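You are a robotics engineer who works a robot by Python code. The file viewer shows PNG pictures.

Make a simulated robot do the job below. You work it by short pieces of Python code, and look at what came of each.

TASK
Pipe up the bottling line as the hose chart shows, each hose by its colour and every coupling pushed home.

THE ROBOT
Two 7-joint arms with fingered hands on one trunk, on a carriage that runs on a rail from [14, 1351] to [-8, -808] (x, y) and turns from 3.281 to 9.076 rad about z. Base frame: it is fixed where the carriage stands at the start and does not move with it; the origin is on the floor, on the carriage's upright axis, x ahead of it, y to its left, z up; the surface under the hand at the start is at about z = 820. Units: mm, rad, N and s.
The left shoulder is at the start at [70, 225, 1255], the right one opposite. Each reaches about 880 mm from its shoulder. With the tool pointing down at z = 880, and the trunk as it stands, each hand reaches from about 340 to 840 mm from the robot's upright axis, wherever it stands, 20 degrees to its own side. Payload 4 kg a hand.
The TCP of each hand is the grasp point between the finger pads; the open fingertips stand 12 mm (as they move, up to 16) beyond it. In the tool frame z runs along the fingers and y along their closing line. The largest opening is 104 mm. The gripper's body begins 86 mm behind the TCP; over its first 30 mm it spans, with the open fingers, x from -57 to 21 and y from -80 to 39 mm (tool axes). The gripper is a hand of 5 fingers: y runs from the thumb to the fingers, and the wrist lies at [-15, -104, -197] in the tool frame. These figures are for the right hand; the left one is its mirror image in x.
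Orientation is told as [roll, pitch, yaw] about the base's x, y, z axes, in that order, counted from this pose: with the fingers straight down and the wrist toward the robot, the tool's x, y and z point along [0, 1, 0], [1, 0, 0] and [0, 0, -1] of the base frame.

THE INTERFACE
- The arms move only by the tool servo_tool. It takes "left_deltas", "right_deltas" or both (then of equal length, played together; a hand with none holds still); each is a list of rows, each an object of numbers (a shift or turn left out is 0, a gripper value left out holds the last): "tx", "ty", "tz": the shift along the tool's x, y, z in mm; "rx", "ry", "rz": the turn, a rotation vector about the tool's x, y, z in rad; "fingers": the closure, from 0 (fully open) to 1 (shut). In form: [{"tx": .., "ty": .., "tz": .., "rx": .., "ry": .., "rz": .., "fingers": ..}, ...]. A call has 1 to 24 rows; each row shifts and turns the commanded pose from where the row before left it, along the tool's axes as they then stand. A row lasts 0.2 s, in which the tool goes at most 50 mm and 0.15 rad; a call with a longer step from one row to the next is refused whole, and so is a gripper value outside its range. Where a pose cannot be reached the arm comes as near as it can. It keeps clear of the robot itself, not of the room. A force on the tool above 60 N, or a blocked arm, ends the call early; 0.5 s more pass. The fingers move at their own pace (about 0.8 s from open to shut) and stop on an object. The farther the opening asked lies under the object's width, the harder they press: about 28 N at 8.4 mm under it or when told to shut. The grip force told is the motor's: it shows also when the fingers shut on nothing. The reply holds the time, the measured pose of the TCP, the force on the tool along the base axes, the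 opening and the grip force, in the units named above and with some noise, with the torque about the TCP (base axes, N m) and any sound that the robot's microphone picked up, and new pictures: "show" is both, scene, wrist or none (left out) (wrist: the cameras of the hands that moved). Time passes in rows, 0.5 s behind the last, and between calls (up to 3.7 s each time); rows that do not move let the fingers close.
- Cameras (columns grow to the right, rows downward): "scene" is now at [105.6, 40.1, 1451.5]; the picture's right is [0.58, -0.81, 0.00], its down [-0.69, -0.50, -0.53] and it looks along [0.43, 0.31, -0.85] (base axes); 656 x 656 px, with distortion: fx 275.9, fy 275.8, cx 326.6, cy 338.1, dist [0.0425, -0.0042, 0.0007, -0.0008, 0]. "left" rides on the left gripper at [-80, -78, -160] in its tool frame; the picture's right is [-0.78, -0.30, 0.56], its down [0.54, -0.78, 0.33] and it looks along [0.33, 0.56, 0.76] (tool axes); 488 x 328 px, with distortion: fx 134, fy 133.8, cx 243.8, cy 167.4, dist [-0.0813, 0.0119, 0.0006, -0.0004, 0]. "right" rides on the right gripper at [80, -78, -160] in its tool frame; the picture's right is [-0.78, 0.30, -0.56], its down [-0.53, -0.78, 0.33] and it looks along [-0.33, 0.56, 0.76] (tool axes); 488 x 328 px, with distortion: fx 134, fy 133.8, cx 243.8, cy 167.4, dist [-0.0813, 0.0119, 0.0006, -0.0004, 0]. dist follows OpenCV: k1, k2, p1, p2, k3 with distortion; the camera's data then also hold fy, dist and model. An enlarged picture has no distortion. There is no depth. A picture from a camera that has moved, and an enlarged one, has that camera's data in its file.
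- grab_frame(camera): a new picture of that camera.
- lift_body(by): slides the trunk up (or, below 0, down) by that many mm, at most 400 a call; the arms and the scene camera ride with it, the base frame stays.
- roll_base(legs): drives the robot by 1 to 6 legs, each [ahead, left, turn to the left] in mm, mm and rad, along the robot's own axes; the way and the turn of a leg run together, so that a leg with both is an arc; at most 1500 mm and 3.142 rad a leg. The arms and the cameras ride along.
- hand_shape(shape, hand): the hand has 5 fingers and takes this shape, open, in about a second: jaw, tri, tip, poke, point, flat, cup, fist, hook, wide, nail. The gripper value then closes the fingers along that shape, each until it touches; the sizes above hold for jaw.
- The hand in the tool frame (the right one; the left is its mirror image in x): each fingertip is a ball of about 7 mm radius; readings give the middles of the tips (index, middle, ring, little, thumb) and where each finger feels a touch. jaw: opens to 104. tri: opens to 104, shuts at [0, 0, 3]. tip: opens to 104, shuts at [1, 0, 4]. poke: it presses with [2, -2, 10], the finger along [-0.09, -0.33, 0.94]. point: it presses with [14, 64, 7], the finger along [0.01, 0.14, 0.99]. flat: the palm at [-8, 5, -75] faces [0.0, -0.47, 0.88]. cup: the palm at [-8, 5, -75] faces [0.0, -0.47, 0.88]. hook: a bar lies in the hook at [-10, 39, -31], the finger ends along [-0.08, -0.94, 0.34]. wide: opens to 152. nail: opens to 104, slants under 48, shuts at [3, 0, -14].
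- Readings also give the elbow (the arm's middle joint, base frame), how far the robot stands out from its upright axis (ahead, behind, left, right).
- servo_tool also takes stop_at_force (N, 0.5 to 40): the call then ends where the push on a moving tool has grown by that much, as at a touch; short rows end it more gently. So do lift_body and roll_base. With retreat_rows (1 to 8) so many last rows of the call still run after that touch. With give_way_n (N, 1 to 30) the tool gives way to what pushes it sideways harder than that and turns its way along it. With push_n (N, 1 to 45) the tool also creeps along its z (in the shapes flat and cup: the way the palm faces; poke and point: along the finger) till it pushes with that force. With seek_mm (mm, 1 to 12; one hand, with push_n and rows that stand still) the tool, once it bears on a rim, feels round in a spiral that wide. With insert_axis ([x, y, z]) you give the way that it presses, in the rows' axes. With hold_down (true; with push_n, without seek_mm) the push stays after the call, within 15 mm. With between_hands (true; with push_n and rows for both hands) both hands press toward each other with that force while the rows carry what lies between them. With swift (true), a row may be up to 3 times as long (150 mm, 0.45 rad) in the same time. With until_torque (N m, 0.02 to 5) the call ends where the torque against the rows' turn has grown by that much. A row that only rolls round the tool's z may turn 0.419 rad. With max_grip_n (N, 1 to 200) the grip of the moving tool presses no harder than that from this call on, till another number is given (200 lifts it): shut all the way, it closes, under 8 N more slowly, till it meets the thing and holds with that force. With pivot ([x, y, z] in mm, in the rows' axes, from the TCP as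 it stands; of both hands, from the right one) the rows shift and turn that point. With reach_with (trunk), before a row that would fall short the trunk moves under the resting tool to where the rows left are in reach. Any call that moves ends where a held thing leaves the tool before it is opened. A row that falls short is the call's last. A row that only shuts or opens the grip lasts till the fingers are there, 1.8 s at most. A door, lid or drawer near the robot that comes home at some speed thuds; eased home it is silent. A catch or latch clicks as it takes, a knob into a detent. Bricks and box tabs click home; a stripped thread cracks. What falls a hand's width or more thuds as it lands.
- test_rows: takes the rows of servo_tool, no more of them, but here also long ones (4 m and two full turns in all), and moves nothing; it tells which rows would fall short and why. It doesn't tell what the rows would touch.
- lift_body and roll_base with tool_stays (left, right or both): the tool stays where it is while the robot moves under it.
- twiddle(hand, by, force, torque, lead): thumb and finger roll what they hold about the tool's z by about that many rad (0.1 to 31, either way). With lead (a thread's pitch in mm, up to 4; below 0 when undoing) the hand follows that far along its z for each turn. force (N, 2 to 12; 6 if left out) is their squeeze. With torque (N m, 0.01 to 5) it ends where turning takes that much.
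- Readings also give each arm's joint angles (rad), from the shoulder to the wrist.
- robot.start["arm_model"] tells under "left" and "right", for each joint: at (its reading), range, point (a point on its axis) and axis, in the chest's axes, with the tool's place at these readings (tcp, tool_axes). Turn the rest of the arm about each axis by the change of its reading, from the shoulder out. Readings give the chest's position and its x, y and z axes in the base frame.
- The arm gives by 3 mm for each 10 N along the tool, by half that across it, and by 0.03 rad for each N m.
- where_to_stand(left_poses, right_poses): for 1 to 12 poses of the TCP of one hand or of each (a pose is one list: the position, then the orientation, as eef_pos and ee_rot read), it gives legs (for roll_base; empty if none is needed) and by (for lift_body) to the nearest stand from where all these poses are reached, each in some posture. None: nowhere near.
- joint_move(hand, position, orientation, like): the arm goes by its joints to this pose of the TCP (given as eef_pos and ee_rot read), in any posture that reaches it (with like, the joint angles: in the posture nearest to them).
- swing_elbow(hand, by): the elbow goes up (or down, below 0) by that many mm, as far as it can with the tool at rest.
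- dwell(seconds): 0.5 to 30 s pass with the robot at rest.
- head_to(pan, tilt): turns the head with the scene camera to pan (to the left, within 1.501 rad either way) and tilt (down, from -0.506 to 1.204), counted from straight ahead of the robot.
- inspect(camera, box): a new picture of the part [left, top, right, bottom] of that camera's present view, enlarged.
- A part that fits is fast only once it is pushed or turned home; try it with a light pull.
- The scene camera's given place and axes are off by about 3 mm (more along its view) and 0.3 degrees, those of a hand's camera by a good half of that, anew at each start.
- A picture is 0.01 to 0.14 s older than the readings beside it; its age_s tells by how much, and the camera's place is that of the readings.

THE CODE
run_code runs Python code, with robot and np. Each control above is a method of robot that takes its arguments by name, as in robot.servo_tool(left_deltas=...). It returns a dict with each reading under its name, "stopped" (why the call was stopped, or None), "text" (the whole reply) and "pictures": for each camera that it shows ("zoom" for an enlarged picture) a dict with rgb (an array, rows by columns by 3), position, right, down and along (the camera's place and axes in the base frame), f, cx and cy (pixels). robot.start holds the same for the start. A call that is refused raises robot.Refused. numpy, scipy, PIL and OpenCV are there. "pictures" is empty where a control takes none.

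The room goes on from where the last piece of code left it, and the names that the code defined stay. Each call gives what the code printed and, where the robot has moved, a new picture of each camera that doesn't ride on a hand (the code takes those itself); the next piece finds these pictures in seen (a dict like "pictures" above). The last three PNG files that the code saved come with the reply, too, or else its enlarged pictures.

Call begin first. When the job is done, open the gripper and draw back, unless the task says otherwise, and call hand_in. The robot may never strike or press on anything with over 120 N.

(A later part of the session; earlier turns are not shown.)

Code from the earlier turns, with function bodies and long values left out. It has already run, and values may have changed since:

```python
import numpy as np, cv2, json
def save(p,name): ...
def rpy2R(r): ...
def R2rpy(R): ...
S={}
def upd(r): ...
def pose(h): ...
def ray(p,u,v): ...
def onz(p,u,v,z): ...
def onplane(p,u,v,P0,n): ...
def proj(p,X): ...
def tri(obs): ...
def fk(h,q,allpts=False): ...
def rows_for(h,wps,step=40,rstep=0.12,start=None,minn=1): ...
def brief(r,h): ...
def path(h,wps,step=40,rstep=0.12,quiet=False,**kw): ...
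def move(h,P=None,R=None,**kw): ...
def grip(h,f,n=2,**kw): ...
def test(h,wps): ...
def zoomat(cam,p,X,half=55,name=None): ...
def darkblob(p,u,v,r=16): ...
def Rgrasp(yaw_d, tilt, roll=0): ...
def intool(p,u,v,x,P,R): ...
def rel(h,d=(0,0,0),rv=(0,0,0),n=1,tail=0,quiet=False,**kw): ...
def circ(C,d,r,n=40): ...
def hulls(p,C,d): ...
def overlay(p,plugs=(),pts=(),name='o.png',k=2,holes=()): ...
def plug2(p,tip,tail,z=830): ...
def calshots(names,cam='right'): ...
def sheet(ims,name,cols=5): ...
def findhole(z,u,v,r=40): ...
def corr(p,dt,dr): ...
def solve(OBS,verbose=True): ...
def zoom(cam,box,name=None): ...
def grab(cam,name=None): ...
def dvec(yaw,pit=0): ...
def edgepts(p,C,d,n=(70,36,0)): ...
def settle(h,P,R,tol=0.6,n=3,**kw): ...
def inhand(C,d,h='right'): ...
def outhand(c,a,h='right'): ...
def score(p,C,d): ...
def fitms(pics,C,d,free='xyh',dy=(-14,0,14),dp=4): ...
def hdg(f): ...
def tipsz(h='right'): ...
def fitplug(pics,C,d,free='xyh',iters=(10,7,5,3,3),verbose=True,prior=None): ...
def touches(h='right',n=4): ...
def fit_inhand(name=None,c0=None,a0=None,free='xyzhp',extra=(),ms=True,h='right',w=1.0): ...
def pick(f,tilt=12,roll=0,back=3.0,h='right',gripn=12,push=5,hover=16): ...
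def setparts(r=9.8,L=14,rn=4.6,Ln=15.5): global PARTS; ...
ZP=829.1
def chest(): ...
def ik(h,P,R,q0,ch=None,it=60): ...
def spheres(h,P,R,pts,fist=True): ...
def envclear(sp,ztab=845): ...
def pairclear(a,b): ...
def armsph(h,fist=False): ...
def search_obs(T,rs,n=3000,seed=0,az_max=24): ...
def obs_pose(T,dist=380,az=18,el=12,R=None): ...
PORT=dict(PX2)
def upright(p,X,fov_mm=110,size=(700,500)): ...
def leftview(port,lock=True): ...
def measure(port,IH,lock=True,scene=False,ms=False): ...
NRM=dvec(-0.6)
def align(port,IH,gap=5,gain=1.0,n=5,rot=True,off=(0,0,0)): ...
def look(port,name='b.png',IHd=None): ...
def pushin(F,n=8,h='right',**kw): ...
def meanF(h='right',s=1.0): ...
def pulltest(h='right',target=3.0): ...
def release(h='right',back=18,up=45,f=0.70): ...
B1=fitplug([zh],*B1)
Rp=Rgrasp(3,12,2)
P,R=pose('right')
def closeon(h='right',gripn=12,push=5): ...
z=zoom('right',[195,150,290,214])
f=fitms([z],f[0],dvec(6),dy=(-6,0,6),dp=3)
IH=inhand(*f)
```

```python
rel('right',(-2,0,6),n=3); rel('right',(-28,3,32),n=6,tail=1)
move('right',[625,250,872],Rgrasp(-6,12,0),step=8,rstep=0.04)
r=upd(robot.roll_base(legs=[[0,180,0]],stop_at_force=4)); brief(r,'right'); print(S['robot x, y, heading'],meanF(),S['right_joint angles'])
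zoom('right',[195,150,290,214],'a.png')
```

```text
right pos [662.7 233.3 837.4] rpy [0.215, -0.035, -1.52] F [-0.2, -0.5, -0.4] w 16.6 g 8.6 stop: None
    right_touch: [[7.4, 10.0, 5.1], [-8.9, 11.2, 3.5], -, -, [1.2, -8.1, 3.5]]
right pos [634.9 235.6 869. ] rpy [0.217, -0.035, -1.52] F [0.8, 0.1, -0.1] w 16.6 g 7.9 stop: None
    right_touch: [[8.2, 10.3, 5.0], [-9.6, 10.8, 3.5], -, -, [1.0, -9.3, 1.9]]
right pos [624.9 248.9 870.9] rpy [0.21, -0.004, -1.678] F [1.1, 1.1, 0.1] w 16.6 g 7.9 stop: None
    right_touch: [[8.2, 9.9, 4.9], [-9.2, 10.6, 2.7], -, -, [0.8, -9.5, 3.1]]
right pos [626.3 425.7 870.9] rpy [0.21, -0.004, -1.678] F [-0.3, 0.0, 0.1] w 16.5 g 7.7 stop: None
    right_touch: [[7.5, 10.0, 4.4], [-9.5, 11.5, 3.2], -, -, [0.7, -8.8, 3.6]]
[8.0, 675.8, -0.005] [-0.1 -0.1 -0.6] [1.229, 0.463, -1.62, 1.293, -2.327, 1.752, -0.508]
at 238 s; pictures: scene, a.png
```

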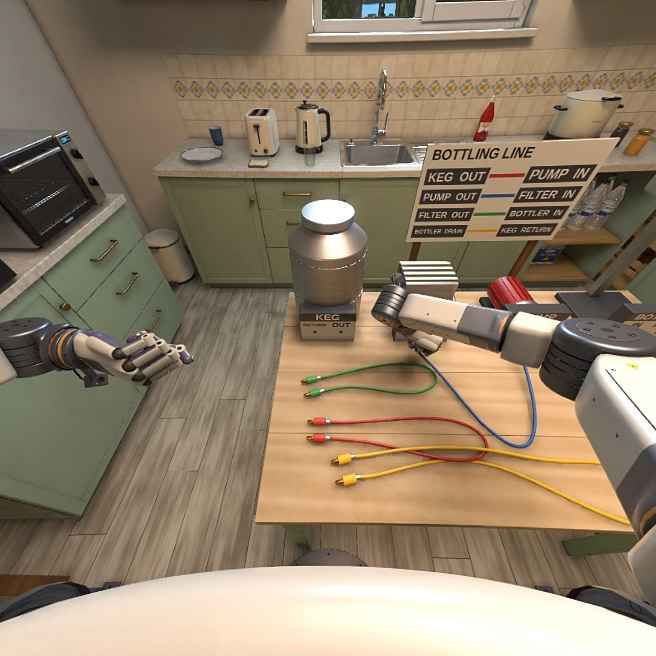

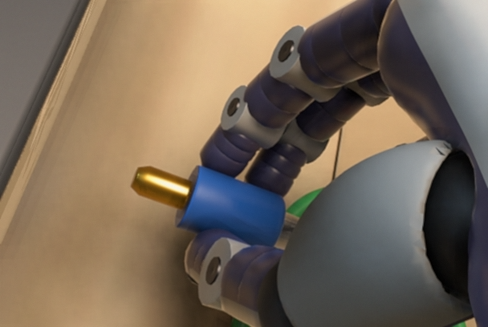

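```python
move('right',[633,432,868],Rgrasp(-6,12,0),step=6)
Pl,Rl,ql=obs_pose(PORT['FIL_IN']-[12,0,0],dist=410,az=19,el=8)
test('left',[(Pl,Rl)])
move('left',Pl,Rl,step=20,stop_at_force=6); upd(robot.dwell(seconds=0.5))
print('pair',pairclear(armsph('left',True),armsph('right')),'env',envclear(armsph('left',True)))
IH=measure('FIL_IN',IH,ms=True)
```

```text
right pos [634.3 430.4 868.7] rpy [0.208, -0.005, -1.678] F [0.4, 0.5, -0.9] w 16.5 g 8.3 stop: None
    right_touch: [[8.1, 10.6, 4.8], [-9.1, 11.1, 3.4], -, -, [0.7, -8.9, 2.8]]
obs [ 561.5  641.1 1001.5] cam [541.8 817.7 920.9] q [1.13, 0.63, -1.64, 1.45, 0.04, 0.79, -0.57] env 44 pair 50 img [0.7, 0.03]
every row is in reach
left fingertips at the last pose, as now bent (base frame): [[534.0, 693.0, 994.0], [535.0, 694.0, 1009.0], [533.0, 700.0, 1025.0], [530.0, 703.0, 1037.0], [537.0, 648.0, 980.0]]
left pos [ 562.4  642.1 1000.6] rpy [1.596, 0.047, -2.552] F [0.4, -0.1, 0.6] w 0.0 g 0.1 stop: None
pair 51.16327075166626 env 43.6334989955476
left lock shift [-0.9 -0.2 -1. ]
contacts [[7.6, 9.1, 5.0], [-8.8, 10.8, 3.1], [-0.4, -8.9, 3.0]] tips [[7.5, 14.3, 3.7], [-9.0, 16.4, 4.3], [0.3, -13.7, 3.0]]
fit [635.5 430.8 863.4] yaw -0.1 pitch -1.9 med res 0.47 n 138
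in hand [ 0.2 -0.7  5.8] tilt 14.0 skew -6.0
tip - port [-20.5  -3.   -1.5] yaw -0.1 pitch -1.9
at 254 s; pictures: scene, a.png, b.png
```

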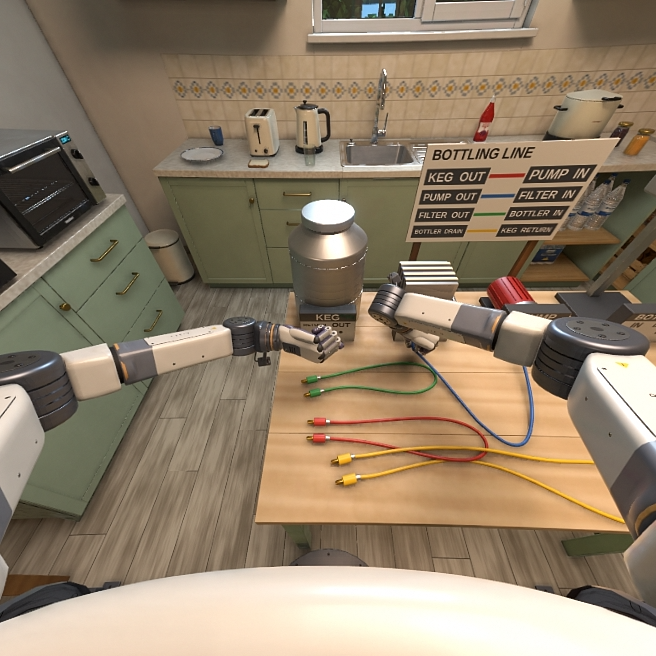

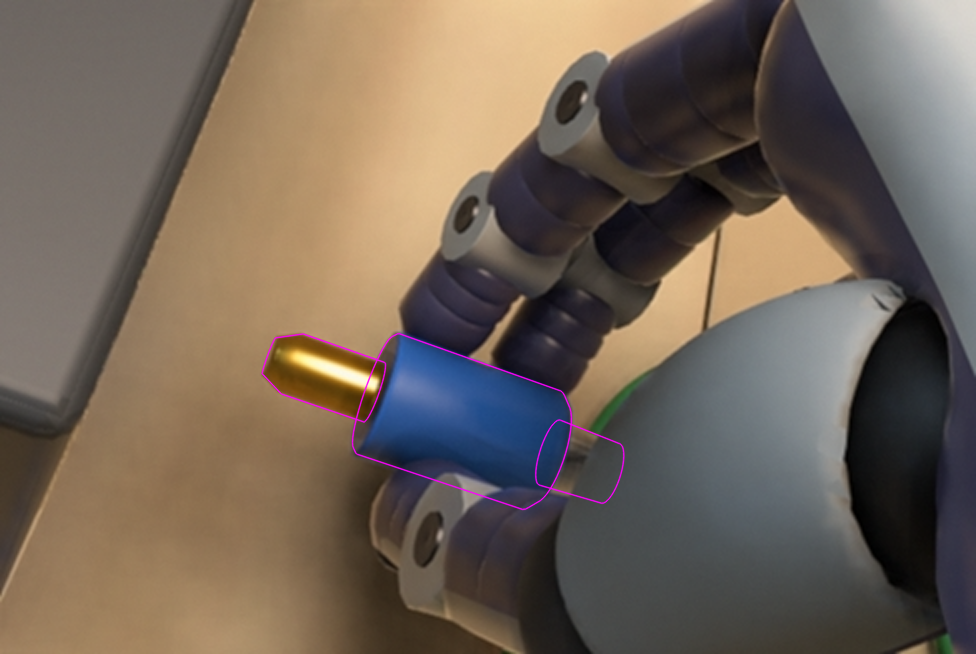

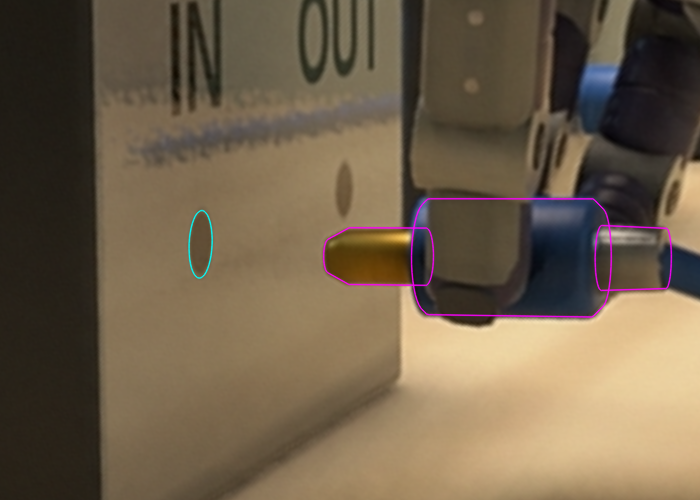

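```python
def rightlock(port,name='c.png'):
    ph=grab('right'); z=zoomat('right',ph,PORT[port],half=41)
    u,v=proj(z,PORT[port])[0]; uu,vv=findhole(z,u,v,r=30)
    X=onz(z,uu,vv,PORT[port][2]); print('hole by right cam - model',X-PORT[port])
    overlay(z,holes=[PORT[port]],name=name,k=1); return X
rel('right',(-60,0,0),n=6,tail=2,quiet=True); upd(robot.dwell(seconds=0.5))
X=rightlock('FIL_IN')
off=np.array([0,(X-PORT['FIL_IN'])[1],0])
rel('right',(55,0,0),n=6,tail=1,quiet=True)
align('FIL_IN',IH,gap=9,off=off)
IH=measure('FIL_IN',IH)
```

```text
hole by right cam - model [-0.4 -0.7  0. ]
pred tip-port [-8.2 -0.5  0.1] yaw -0.4 pitch -0.2
left lock shift [-0.5 -0.  -1.1]
contacts [[8.1, 9.9, 5.3], [-9.2, 11.1, 2.9], [0.6, -8.6, 3.2]] tips [[7.5, 14.7, 4.1], [-9.0, 16.4, 4.3], [0.8, -13.8, 2.9]]
fit [646.9 433.  864.2] yaw -2.1 pitch -0.7 med res 0.49 n 136
in hand [-0.6 -0.1  5.4] tilt 14.4 skew -4.3
tip - port [-9.1 -1.9  0. ] yaw -2.1 pitch -0.7
at 262 s; pictures: scene, c.png, a.png, b.png
```

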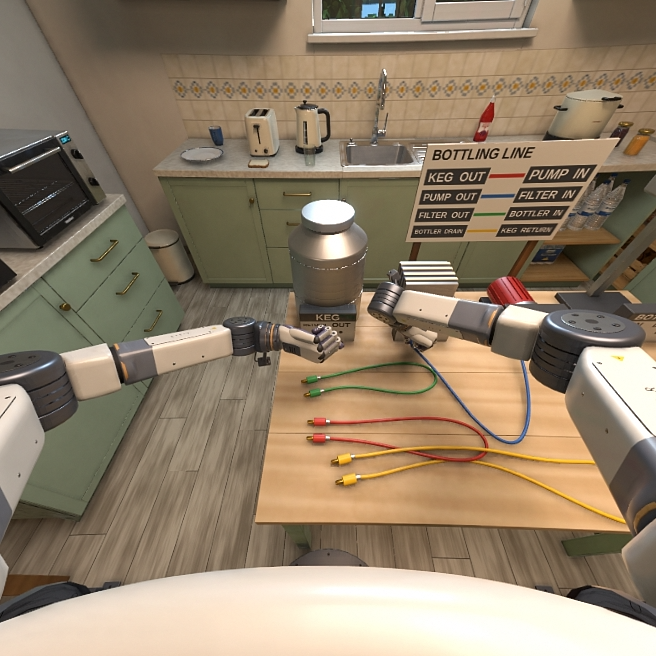

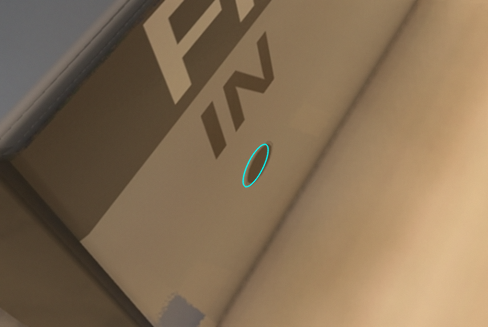

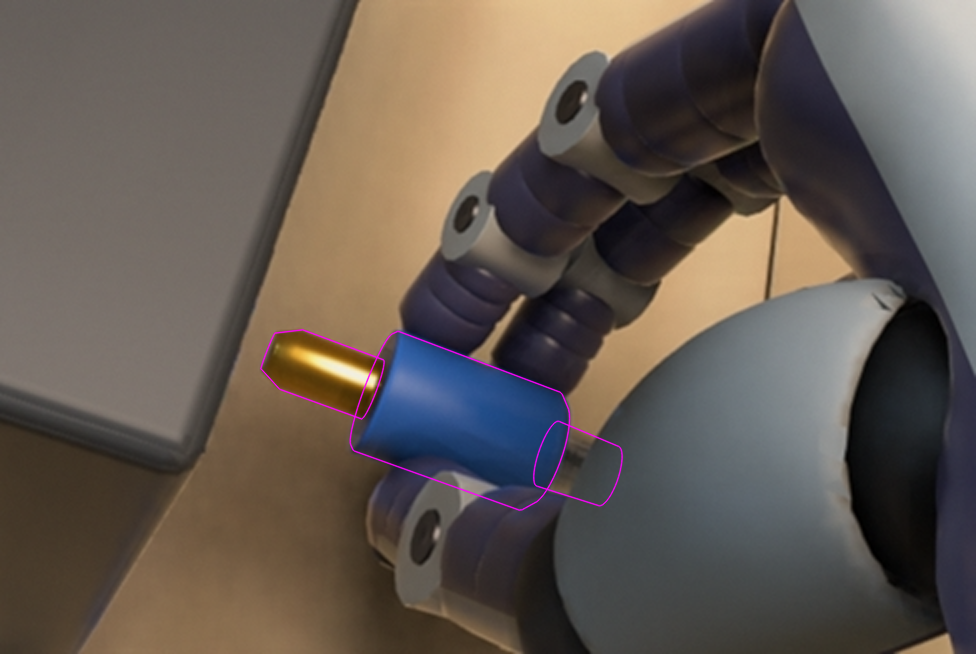

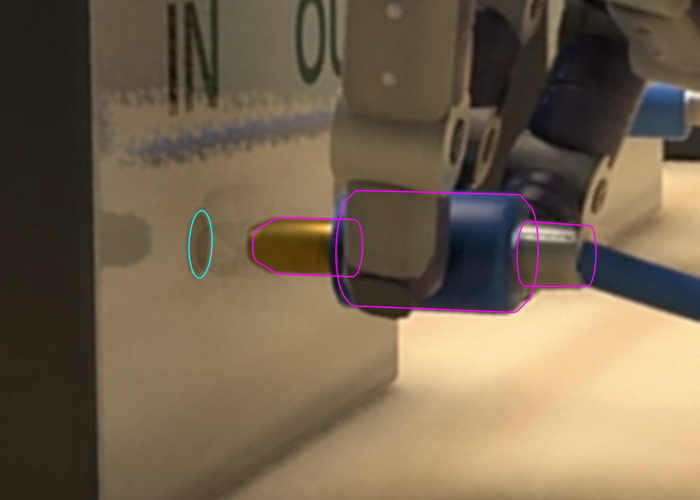

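```python
def enter(port,IH,dist,dy=0,dz=0):
    r=rel('right',NRM*dist+[0,dy,dz],n=int(dist/1.4),tail=2,stop_at_force=5)
    F=meanF(); C,d=outhand(*IH); depth=(C+30*d-PORT[port])@NRM
    print('F',F,'depth by reading %.1f'%depth); look(port,'a.png'); return depth
dep=enter('FIL_IN',IH,18,dy=0.8,dz=0.3)
if dep>4:
    grip('right',1.0,n=2,max_grip_n=25)
    r=pushin(10,n=8); r=pushin(18,n=10)
look('FIL_IN','b.png')
```

```text
right pos [661.5 432.7 869.9] rpy [0.242, 0.003, -1.683] F [-0.6, -1.1, 0.2] w 15.4 g 11.9 stop: stopped in row 14 (right hand): the force on the tool changed by as much as was asked; the commanded pose now lies on the row's line, as far along as the tool got
    right_touch: [[7.9, 9.1, 5.0], [-9.5, 10.8, 3.1], -, -, [1.6, -9.4, 3.1]]
F [-0.7 -0.   0.2] depth by reading 6.3
right pos [661.5 432.3 869.6] rpy [0.24, 0.004, -1.686] F [-1.0, -1.6, 1.2] w 12.6 g 20.0 stop: None
    right_touch: [[7.3, 8.7, 4.3], [-9.1, 11.0, 2.5], -, -, [-0.1, -9.4, 2.7]]
right pos [665.6 434.5 869.4] rpy [0.238, 0.001, -1.685] F [-7.6, -0.6, 1.6] w 12.6 g 24.9 stop: None
    right_touch: [[7.8, 8.7, 3.8], [-11.0, 11.1, 3.0], -, -, [-0.5, -8.2, 3.2]]
moved [ 4.1  2.2 -0.2] mean [-4.73, -0.21, 1.09]
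chest position: [5.4, 677.1, 1257.1]
chest axes: [[1.0, -0.0088, 0.0014], [0.0088, 1.0, 0.0], [-0.0014, 0.0, 1.0]]
head pan, tilt: [0.002, 0.848]
right pos [672.1 434.5 870.1] rpy [0.232, -0.001, -1.686] F [-15.6, 0.2, 1.9] w 12.6 g 25.1 stop: None
    right_touch: [[9.1, 11.0, 5.4], [-11.5, 11.0, 2.4], -, -, [-1.2, -7.9, 3.5]]
    heard: snap
moved [6.5 0.  0.7] mean [-11.91, -0.18, 1.82]
chest axes: [[1.0, -0.0088, 0.0027], [0.0088, 1.0, 0.0], [-0.0027, 0.0001, 1.0]]
head pan, tilt: [0.002, 0.848]
heard: snap
at 272 s; pictures: scene, a.png, b.png
```

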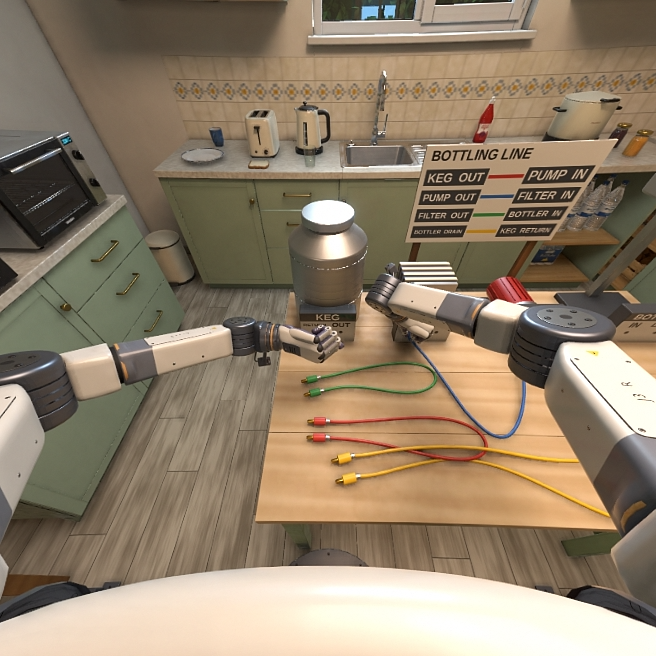

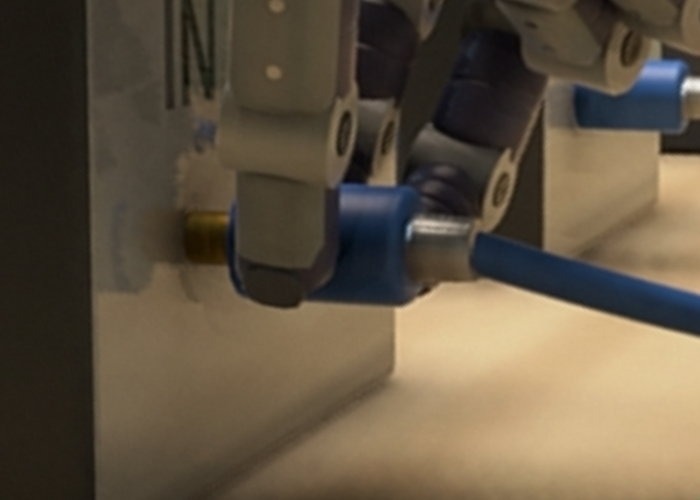

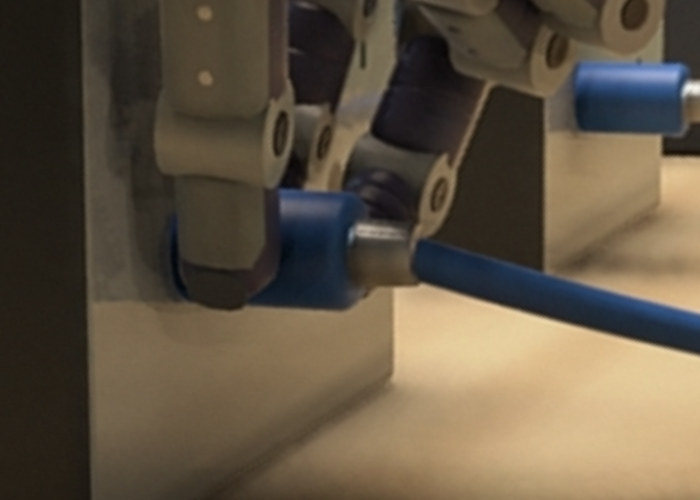

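```python
pulltest(); release(back=45)
look('FIL_IN','a.png')
move('left',[400,900,1130],Rl,step=35)
move('right',[520,300,1000],Rgrasp(30,12,0),step=25)
p=grab('scene'); zs=zoomat('scene',p,[520,700,830],half=55,name='b.png')
G2=fitms([zs],[546,718,ZP],dvec(100),dp=6); G1=fitms([zs],[510,712,ZP],dvec(100),dp=6); overlay(zs,[G2,G1],name='b.png',k=1.3)
```

```text
F [-16.4  -0.5   2.3] [671.8 434.5 870. ]
  F [-12.9  -0.3   2.2] [670.7 434.4 870.8]
  F [-9.3 -0.6  0.8] [670.5 434.5 870.9]
  F [-9.1 -0.4 -0.1] [669.1 433.8 869.9]
  F [-5.7 -0.   0.2] [668.8 433.8 869.8]
  F [-2.  -0.   0.5] [671.1 434.6 869.1]
  F [1.8 1.9 2. ] [670.  433.4 869.7]
  F [3.2 0.8 0.5] [669.9 433.5 869.8]
right pos [668.7 433.6 869.8] rpy [0.236, -0.001, -1.688] F [0.8, 0.8, 0.8] w 31.3 g 0.0 stop: None
right pos [624.2 432.7 915.6] rpy [0.237, -0.001, -1.688] F [0.2, 0.1, 0.1] w 31.3 g 0.0 stop: None
left pos [ 401.2  900.9 1130.9] rpy [1.598, 0.047, -2.551] F [0.3, -0.7, 0.2] w 0.0 g 0.1 stop: None
right pos [519.1 300.6 998.8] rpy [0.216, 0.004, -1.044] F [-0.7, 0.1, 0.0] w 31.3 g 0.1 stop: None
score 20.0 fit [546.7 719.1 829.1] yaw 104.2 pitch 0.0 med res 0.46 n 80
score 20.0 fit [505.6 709.9 829.1] yaw 105.6 pitch 0.0 med res 0.47 n 79
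at 288 s; pictures: scene, a.png, b.png
```

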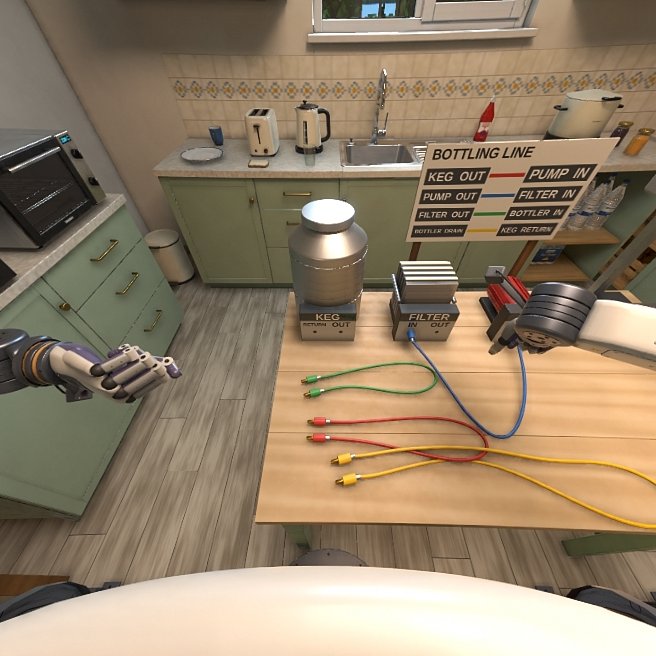

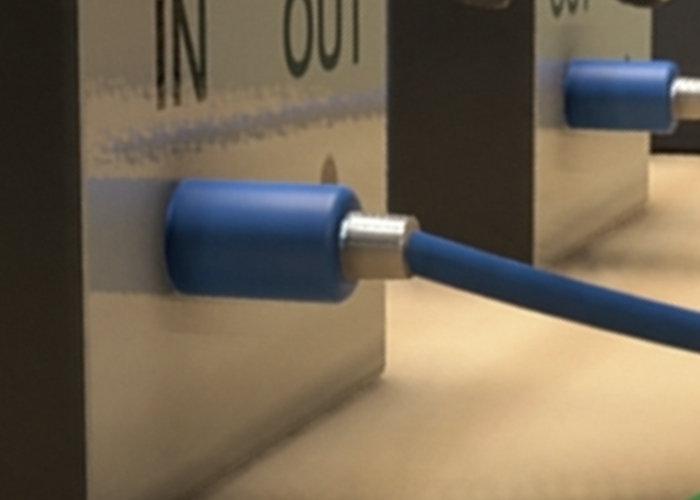

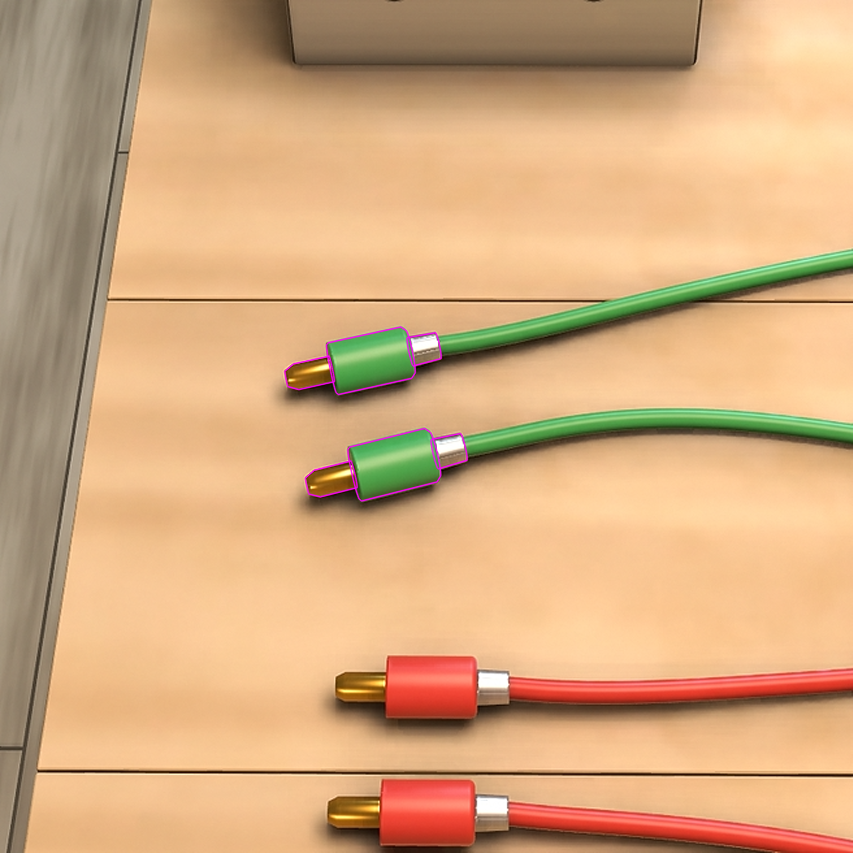

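```python
r=upd(robot.roll_base(legs=[[0,70,0]])); print(S['robot x, y, heading'],S['left_elbow'],S['left_eef_pos'])
Rp=Rgrasp(hdg(G2),12,1)
wp=[([520,560,980],Rgrasp(75,12,0)),(G2[0]+[0,-3,50],Rp)]
test('right',wp); path('right',wp,step=25,rstep=0.08); upd(robot.dwell(seconds=0.5))
print('pair',pairclear(armsph('left',True),armsph('right')),S['right_joint angles'])
def refit(f,name='a.png',half=45,ms=False):
    ph=grab('right'); zh=zoomat('right',ph,f[0],half=half)
    f=(fitms([zh],*f) if ms else fitplug([zh],*f)); overlay(zh,[f],name=name,k=1.5); return f
G2=refit(G2)
pick(G2,roll=1)
z=zoom('right',[195,150,290,214]); f=fitplug([z],*G2); inhand(*f); overlay(z,[f],name='b.png')
```

```text
[4.3, 743.9, -0.004] [96.2, 1310.8, 1251.6] [403.1, 969.6, 1131.0]
every row is in reach
right fingertips at the last pose, as now bent (base frame): [[565.0, 731.0, 875.0], [570.0, 715.0, 871.0], [546.0, 681.0, 925.0], [548.0, 669.0, 930.0], [522.0, 712.0, 873.0]]
right pos [544.8 717.5 876.6] rpy [0.201, -0.019, 0.248] F [-0.4, 0.1, 0.0] w 31.3 g 0.0 stop: None
pair 218.83703348982334 [1.306, 0.572, -1.838, 1.81, -2.573, 0.843, -1.649]
fit [546.  717.5 829.1] yaw 104.2 pitch 0.0 med res 0.42 n 70
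xy error [ 2.  -0.3]
right pos [546.  714.  833.6] rpy [0.209, -0.024, 0.245] F [0.5, -0.8, 1.9] w 30.7 g 0.1 stop: stopped in row 9 (right hand): the force on the tool changed by as much as was asked; the commanded pose now lies on the row's line, as far along as the tool got
    right_touch: [-, [-12.7, 20.6, 11.5], -, -, -]
right pos [546.4 715.6 833.5] rpy [0.209, -0.025, 0.249] F [0.9, -1.1, 4.4] w 31.1 g 0.0 stop: None
    right_touch: [-, [-13.3, 19.9, 10.9], -, -, [-4.6, -25.9, 11.1]]
tips tool [[7.3, 22.8, 4.3], [-9.2, 21.7, 3.5], [0.2, -23.7, 2.8]] z [831.4 828.7 830.2]
in hand [ 1.  -0.1  4.7] tilt 12.0 skew 0.1
fit [546.5 717.7 829.1] yaw 104.1 pitch 0.0 med res 0.83 n 80
in hand [1.  0.5 4.7] tilt 12.0 skew 0.1
at 301 s; pictures: scene, a.png, b.png
```

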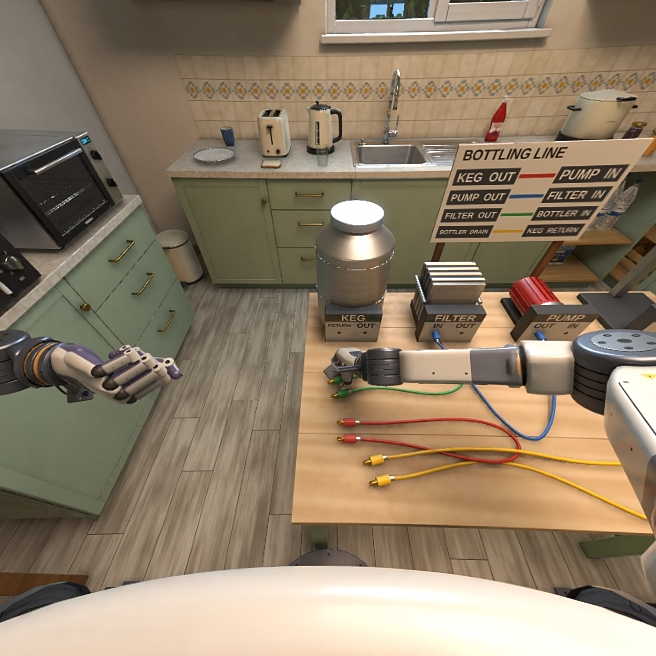

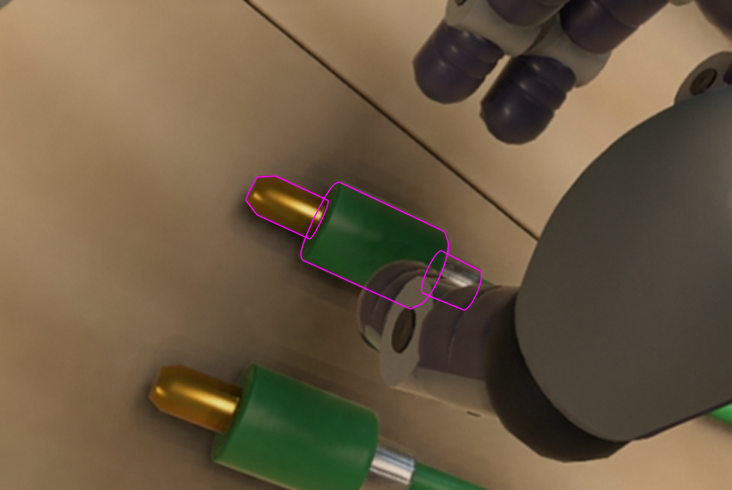

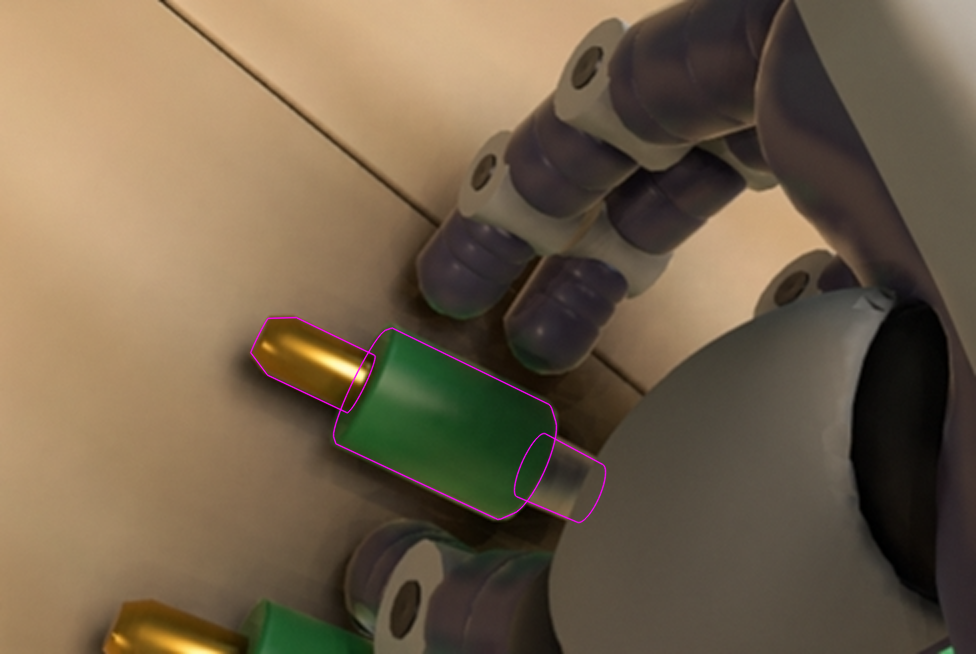

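```python
closeon(push=6)
rel('right',(0,0,8),n=4,quiet=True); rel('right',(0,10,35),n=6,tail=2); tipsz()
IH,z=fit_inhand('a.png',c0=np.array([1,0,5.]),a0=np.array([np.cos(.21),0,np.sin(.21)]),ms=False)
wp=[([545,760,930],Rgrasp(95,12,0)),([550,720,1020],Rgrasp(75,12,0))]
test('right',wp); path('right',wp,step=12,rstep=0.05)
zoom('right',[195,150,290,214],'b.png')
```

```text
right pos [546.5 715.4 833.7] rpy [0.208, -0.03, 0.246] F [0.8, -0.7, 7.4] w 30.9 g 0.0 stop: None
    right_touch: [-, [-12.2, 20.0, 12.9], -, -, -]
tips tool [[7.3, 22.8, 4.3], [-9.5, 22.7, 4.4], [0.0, -23.5, 2.6]] z [831.7 828.1 830.5]
right pos [547.7 716.  833.2] rpy [0.209, -0.028, 0.247] F [2.2, 0.7, 5.4] w 12.4 g 12.3 stop: None
    right_touch: [[9.4, 9.1, 4.5], [-10.9, 10.4, 8.0], -, -, [-0.4, -9.8, 3.0]]
tips tool [[8.2, 13.5, 4.6], [-8.9, 14.5, 3.4], [0.0, -15.0, 3.5]] z [830.8 828.4 829.4]
right pos [546.9 725.7 873.4] rpy [0.21, -0.021, 0.249] F [-0.3, 0.0, 0.2] w 12.2 g 7.7 stop: None
    right_touch: [[8.0, 8.9, 4.4], [-9.2, 9.4, 3.8], -, -, [0.3, -9.5, 3.7]]
tips tool [[8.6, 14.4, 3.9], [-8.9, 14.5, 3.4], [-0.7, -14.8, 3.2]] z [871.7 868.5 869.8]
contacts [[8.0, 9.2, 4.9], [-8.8, 8.7, 4.2], [-0.2, -9.2, 3.3]] tips [[8.8, 13.9, 3.9], [-9.0, 14.4, 3.6], [-0.8, -14.9, 3.2]]
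fit [546.  728.7 869.8] yaw 108.0 pitch 3.9 med res 0.47 n 74
in hand [ 2.3 -0.1  3.9] tilt 8.0 skew -3.7
every row is in reach
right fingertips at the last pose, as now bent (base frame): [[564.0, 725.0, 1018.0], [560.0, 708.0, 1014.0], [534.0, 683.0, 1080.0], [530.0, 672.0, 1081.0], [534.0, 723.0, 1017.0]]
right pos [ 548.2  718.9 1021.4] rpy [0.211, -0.001, -0.261] F [-0.4, 0.8, 0.0] w 12.5 g 8.4 stop: None
    right_touch: [[9.2, 9.2, 3.6], [-8.1, 8.1, 4.4], -, -, [0.6, -10.3, 2.5]]
at 313 s; pictures: scene, a.png, b.png
```

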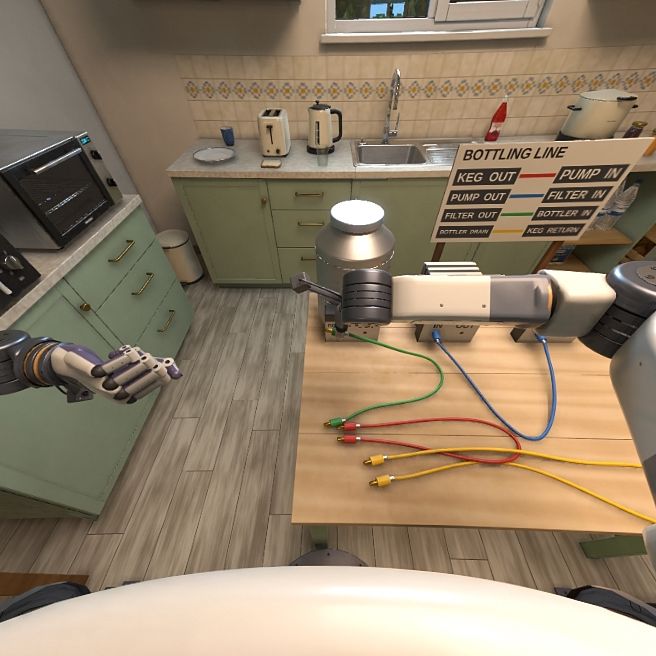

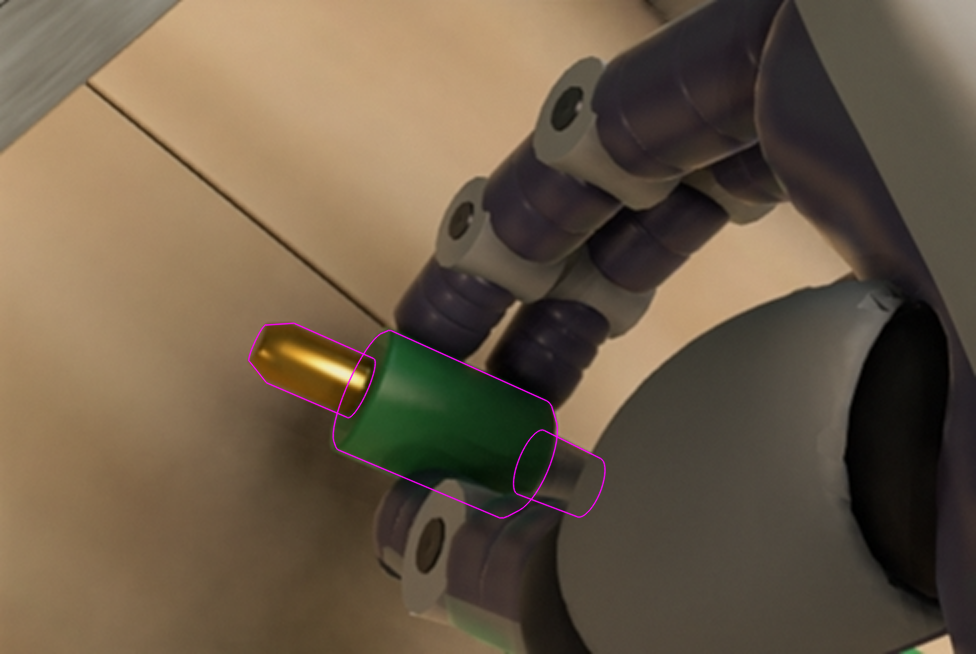

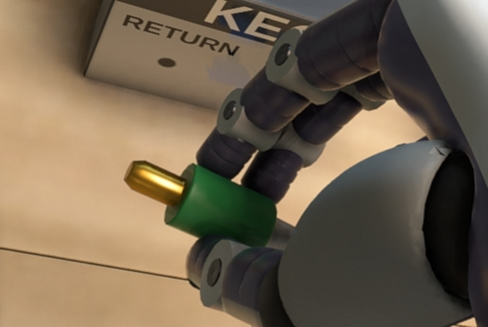

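```python
move('right',[585,700,1030],Rgrasp(80,12,0),step=10,rstep=0.04)
r=upd(robot.lift_body(by=140,stop_at_force=4)); brief(r,'right'); print(S['trunk travel left (down, up)'],meanF(),S['right_moment'])
pl=grab('left','a.png')
p=grab('scene'); zoomat('scene',p,[520,600,930],half=110,name='b.png')
```

```text
right pos [ 586.   700.4 1029.4] rpy [0.211, 0.004, -0.178] F [-0.3, 0.8, 0.1] w 12.5 g 8.1 stop: None
    right_touch: [[9.0, 8.3, 3.5], [-7.8, 9.0, 3.9], -, -, [0.3, -10.0, 2.8]]
right pos [ 586.5  699.4 1168.7] rpy [0.211, 0.004, -0.178] F [1.0, 0.0, -0.7] w 11.8 g 8.7 stop: None
    right_touch: [[9.2, 9.0, 3.4], [-8.1, 8.8, 4.3], -, -, [0.0, -8.4, 3.4]]
[-893.0, 47.0] [ 0.1 -0.1 -0.5] [0.02, 0.0, 0.03]
at 325 s; pictures: scene, a.png, b.png
```

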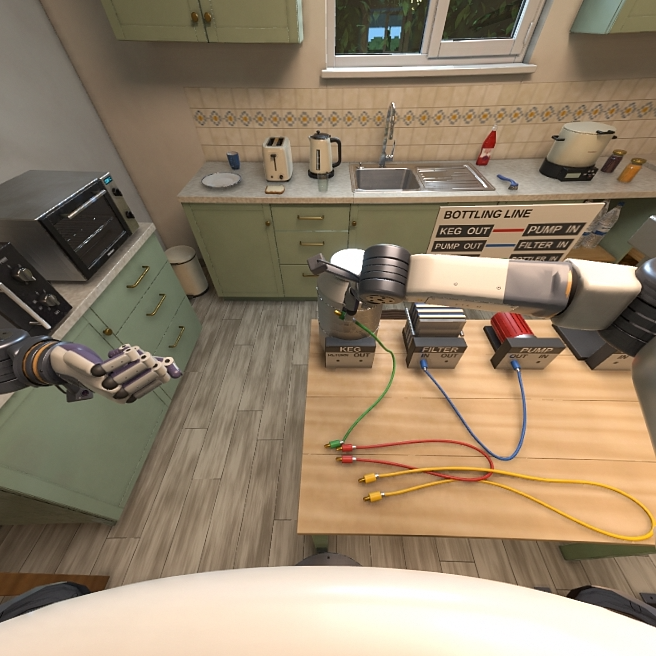

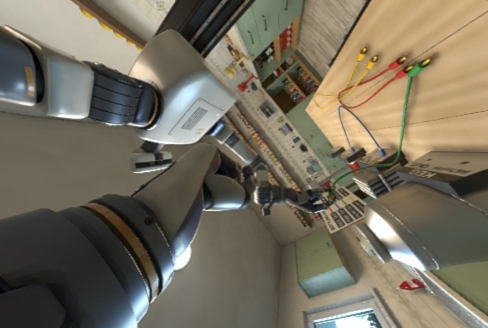

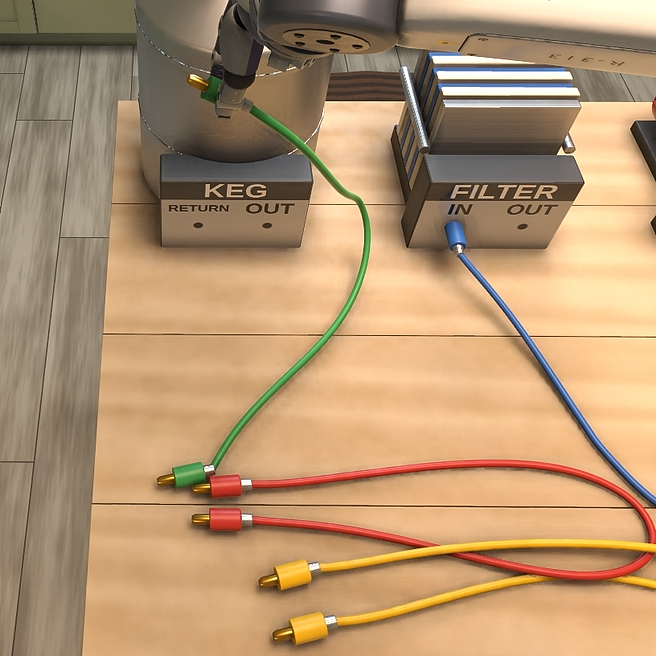

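```python
wp=[([600,560,1170],Rgrasp(55,12,0)),([635,430,1160],Rgrasp(30,12,0))]
test('right',wp); path('right',wp,step=14,rstep=0.05); print(S['right_joint angles'])
r=upd(robot.roll_base(legs=[[0,-200,0]],stop_at_force=4)); brief(r,'right')
p=grab('scene'); zoomat('scene',p,[520,450,900],half=120,name='b.png')
```

```text
every row is in reach
right fingertips at the last pose, as now bent (base frame): [[651.0, 424.0, 1159.0], [637.0, 416.0, 1156.0], [600.0, 417.0, 1220.0], [589.0, 411.0, 1222.0], [629.0, 444.0, 1158.0]]
right pos [ 635.   431.4 1161.2] rpy [0.212, -0.002, -1.042] F [0.0, 0.4, -0.2] w 11.9 g 8.3 stop: None
    right_touch: [[7.9, 9.4, 3.2], [-8.2, 8.0, 5.0], -, -, [1.0, -8.6, 4.1]]
[1.484, 0.883, -1.587, 1.724, -2.316, 1.536, -1.155]
right pos [ 634.4  399.5 1161.2] rpy [0.212, -0.001, -1.039] F [0.6, 0.1, -0.4] w 0.0 g 8.8 stop: stopped in leg 1: the held thing left the tool; the commanded pose is now the measured one
    heard: thud
at 334 s; pictures: scene, b.png
```

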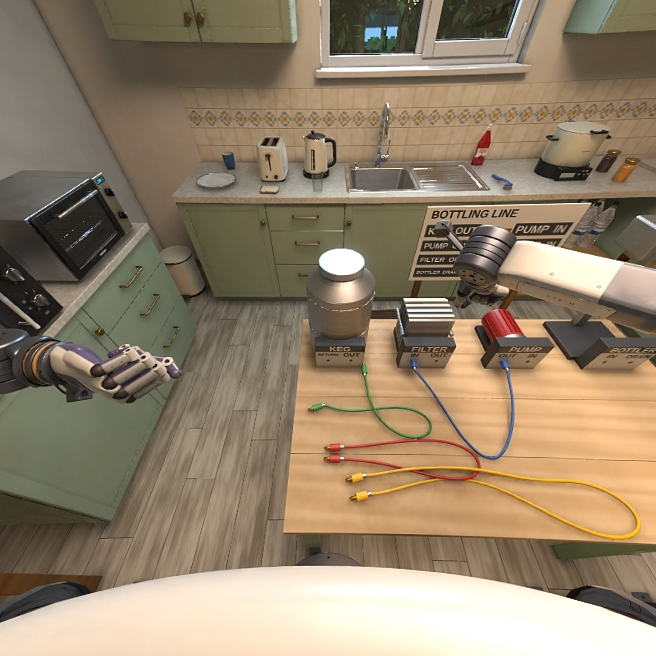

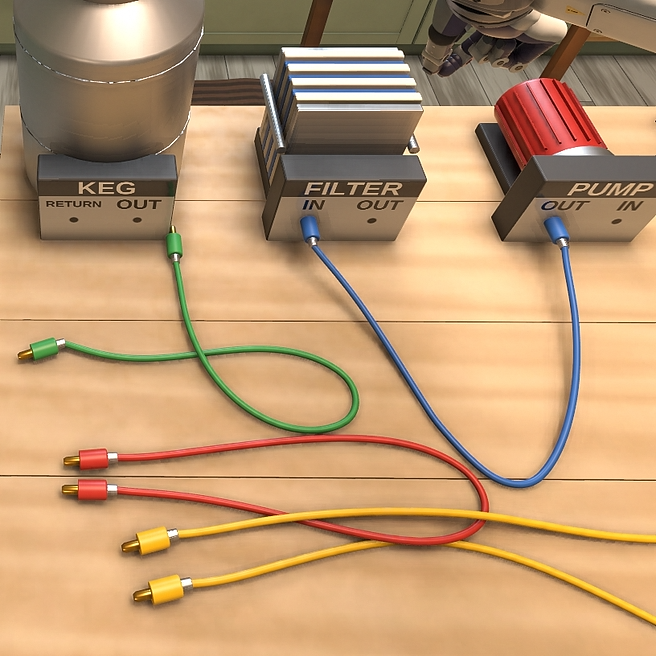

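```python
grip('right',0.70,max_grip_n=200)
move('right',[520,330,1160],Rgrasp(40,12,0),step=25)
r=upd(robot.lift_body(by=-140)); print(S['robot x, y, heading'],S['trunk travel left (down, up)'])
p=grab('scene')
zA=zoomat('scene',p,[650,600,830],half=55,name='a.png'); zB=zoomat('scene',p,[550,730,830],half=55,name='b.png'); zC=zoomat('scene',p,[540,600,830],half=95,name='c.png')
```

```text
right pos [ 632.8  400.7 1163.9] rpy [0.212, -0.002, -1.039] F [0.5, -0.7, 0.0] w 30.7 g 0.0 stop: None
right pos [ 520.2  329.3 1159.3] rpy [0.214, -0.004, -0.873] F [0.3, 0.9, 0.0] w 30.7 g 0.0 stop: None
[6.8, 717.2, -0.009] [-752.0, 188.0]
at 340 s; pictures: scene, a.png, b.png, c.png
```

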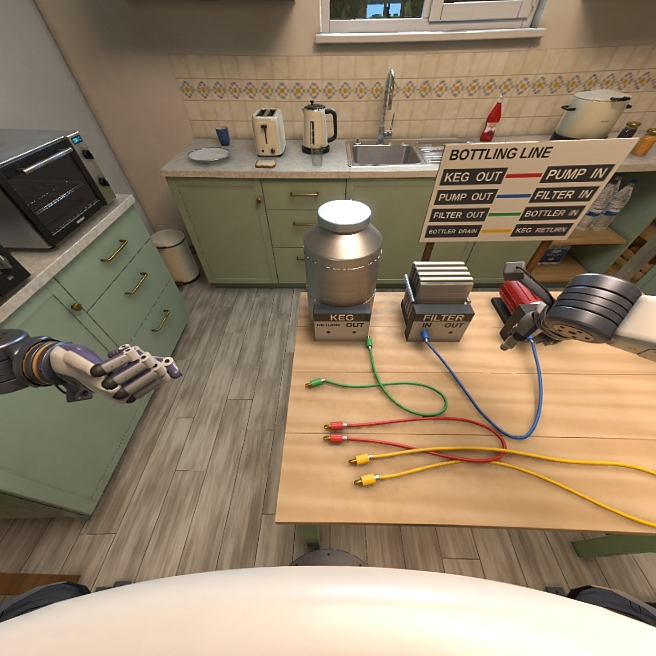

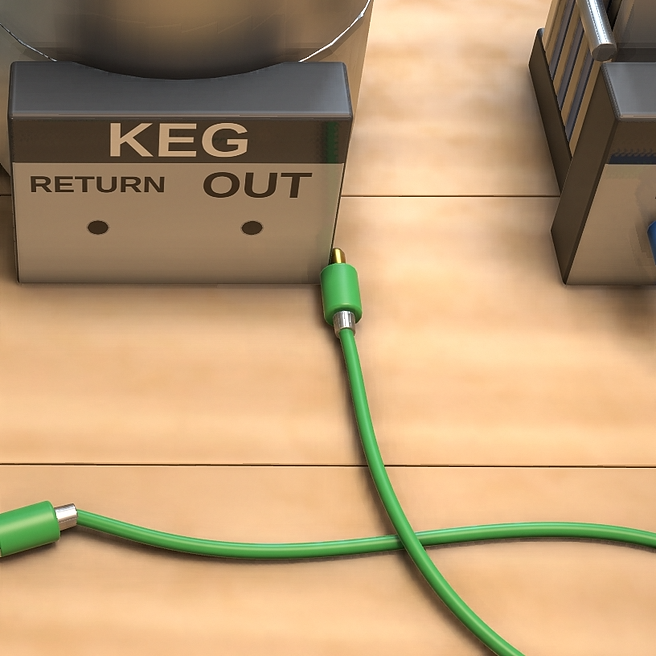

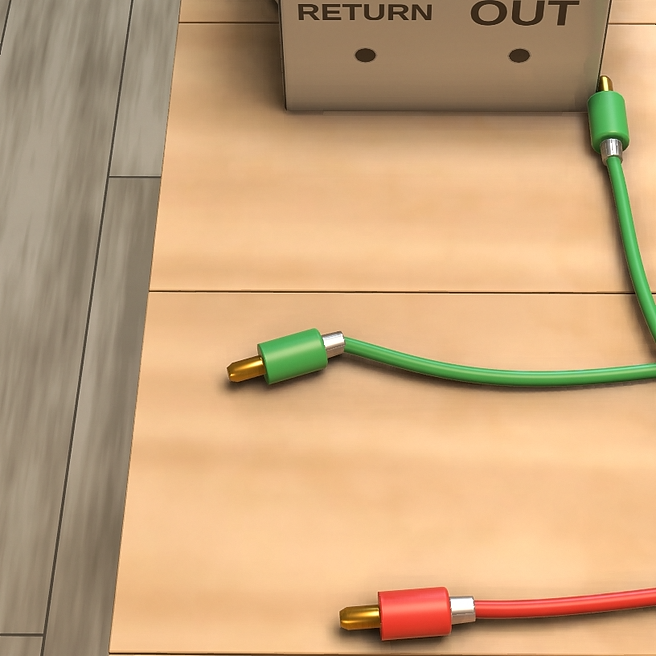

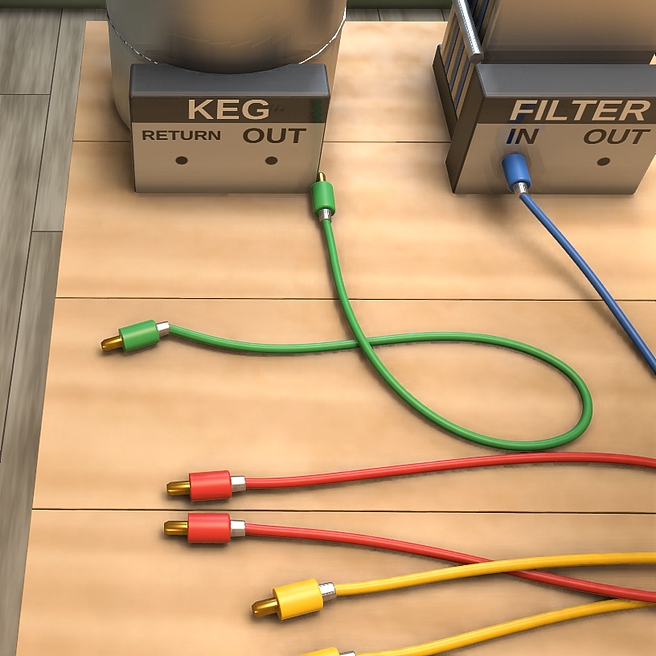

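```python
GA=plug2(zA,(338,250),(345,330),ZP); GA=fitplug([zA],*GA); overlay(zA,[GA],name='a.png',k=1.3)
GB=plug2(zB,(228,374),(343,340),ZP); GB=fitplug([zB],*GB)
print('keg front',onz(zA,190,79,940),onz(zA,190,116,940),onz(zA,75,62,940),onz(zA,303,62,940),'panel corner',onz(zA,330,283,820))
r=upd(robot.roll_base(legs=[[0,90,0]])); print(S['robot x, y, heading'],S['left_elbow'])
Rp=Rgrasp(3,25,0)
wp=[([590,560,950],Rgrasp(15,25,0)),([625,590,890],Rp)]
test('right',wp+[([672,590,835],Rp)])
path('right',wp,step=20,rstep=0.07); upd(robot.dwell(seconds=0.5))
print('pair',pairclear(armsph('left',True),armsph('right')),S['right_joint angles'])
GA=refit(GA,'b.png',half=50)
```

```text
plug [674.6 590.2 829.1] heading -2.1 len 53.1
fit [672.8 591.  829.1] yaw -1.0 pitch 0.0 med res 0.48 n 68
plug [537.6 747.1 829.1] heading 108.9 len 54.2
fit [537.5 746.8 829.1] yaw 108.5 pitch 0.0 med res 0.46 n 81
keg front [712.8 669.6 940. ] [687.8 670.7 940. ] [725.2 723.6 940. ] [724.3 615.6 940. ] panel corner [689.2 593.8 820. ]
[10.5, 805.5, -0.004] [99.6, 1368.4, 1250.9]
every row is in reach
right fingertips at the last pose, as now bent (base frame): [[683.0, 568.0, 835.0], [667.0, 567.0, 828.0], [626.0, 594.0, 874.0], [613.0, 595.0, 876.0], [672.0, 614.0, 832.0]]
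right pos [625.4 589.8 890.1] rpy [0.435, -0.001, -1.517] F [-0.3, -0.5, -0.5] w 30.7 g 0.0 stop: None
pair 311.24449354317704 [1.253, 0.517, -1.712, 1.55, -2.498, 1.689, -0.33]
fit [674.6 591.1 829.1] yaw -1.1 pitch 0.0 med res 0.47 n 59
at 345 s; pictures: scene, a.png, b.png
```

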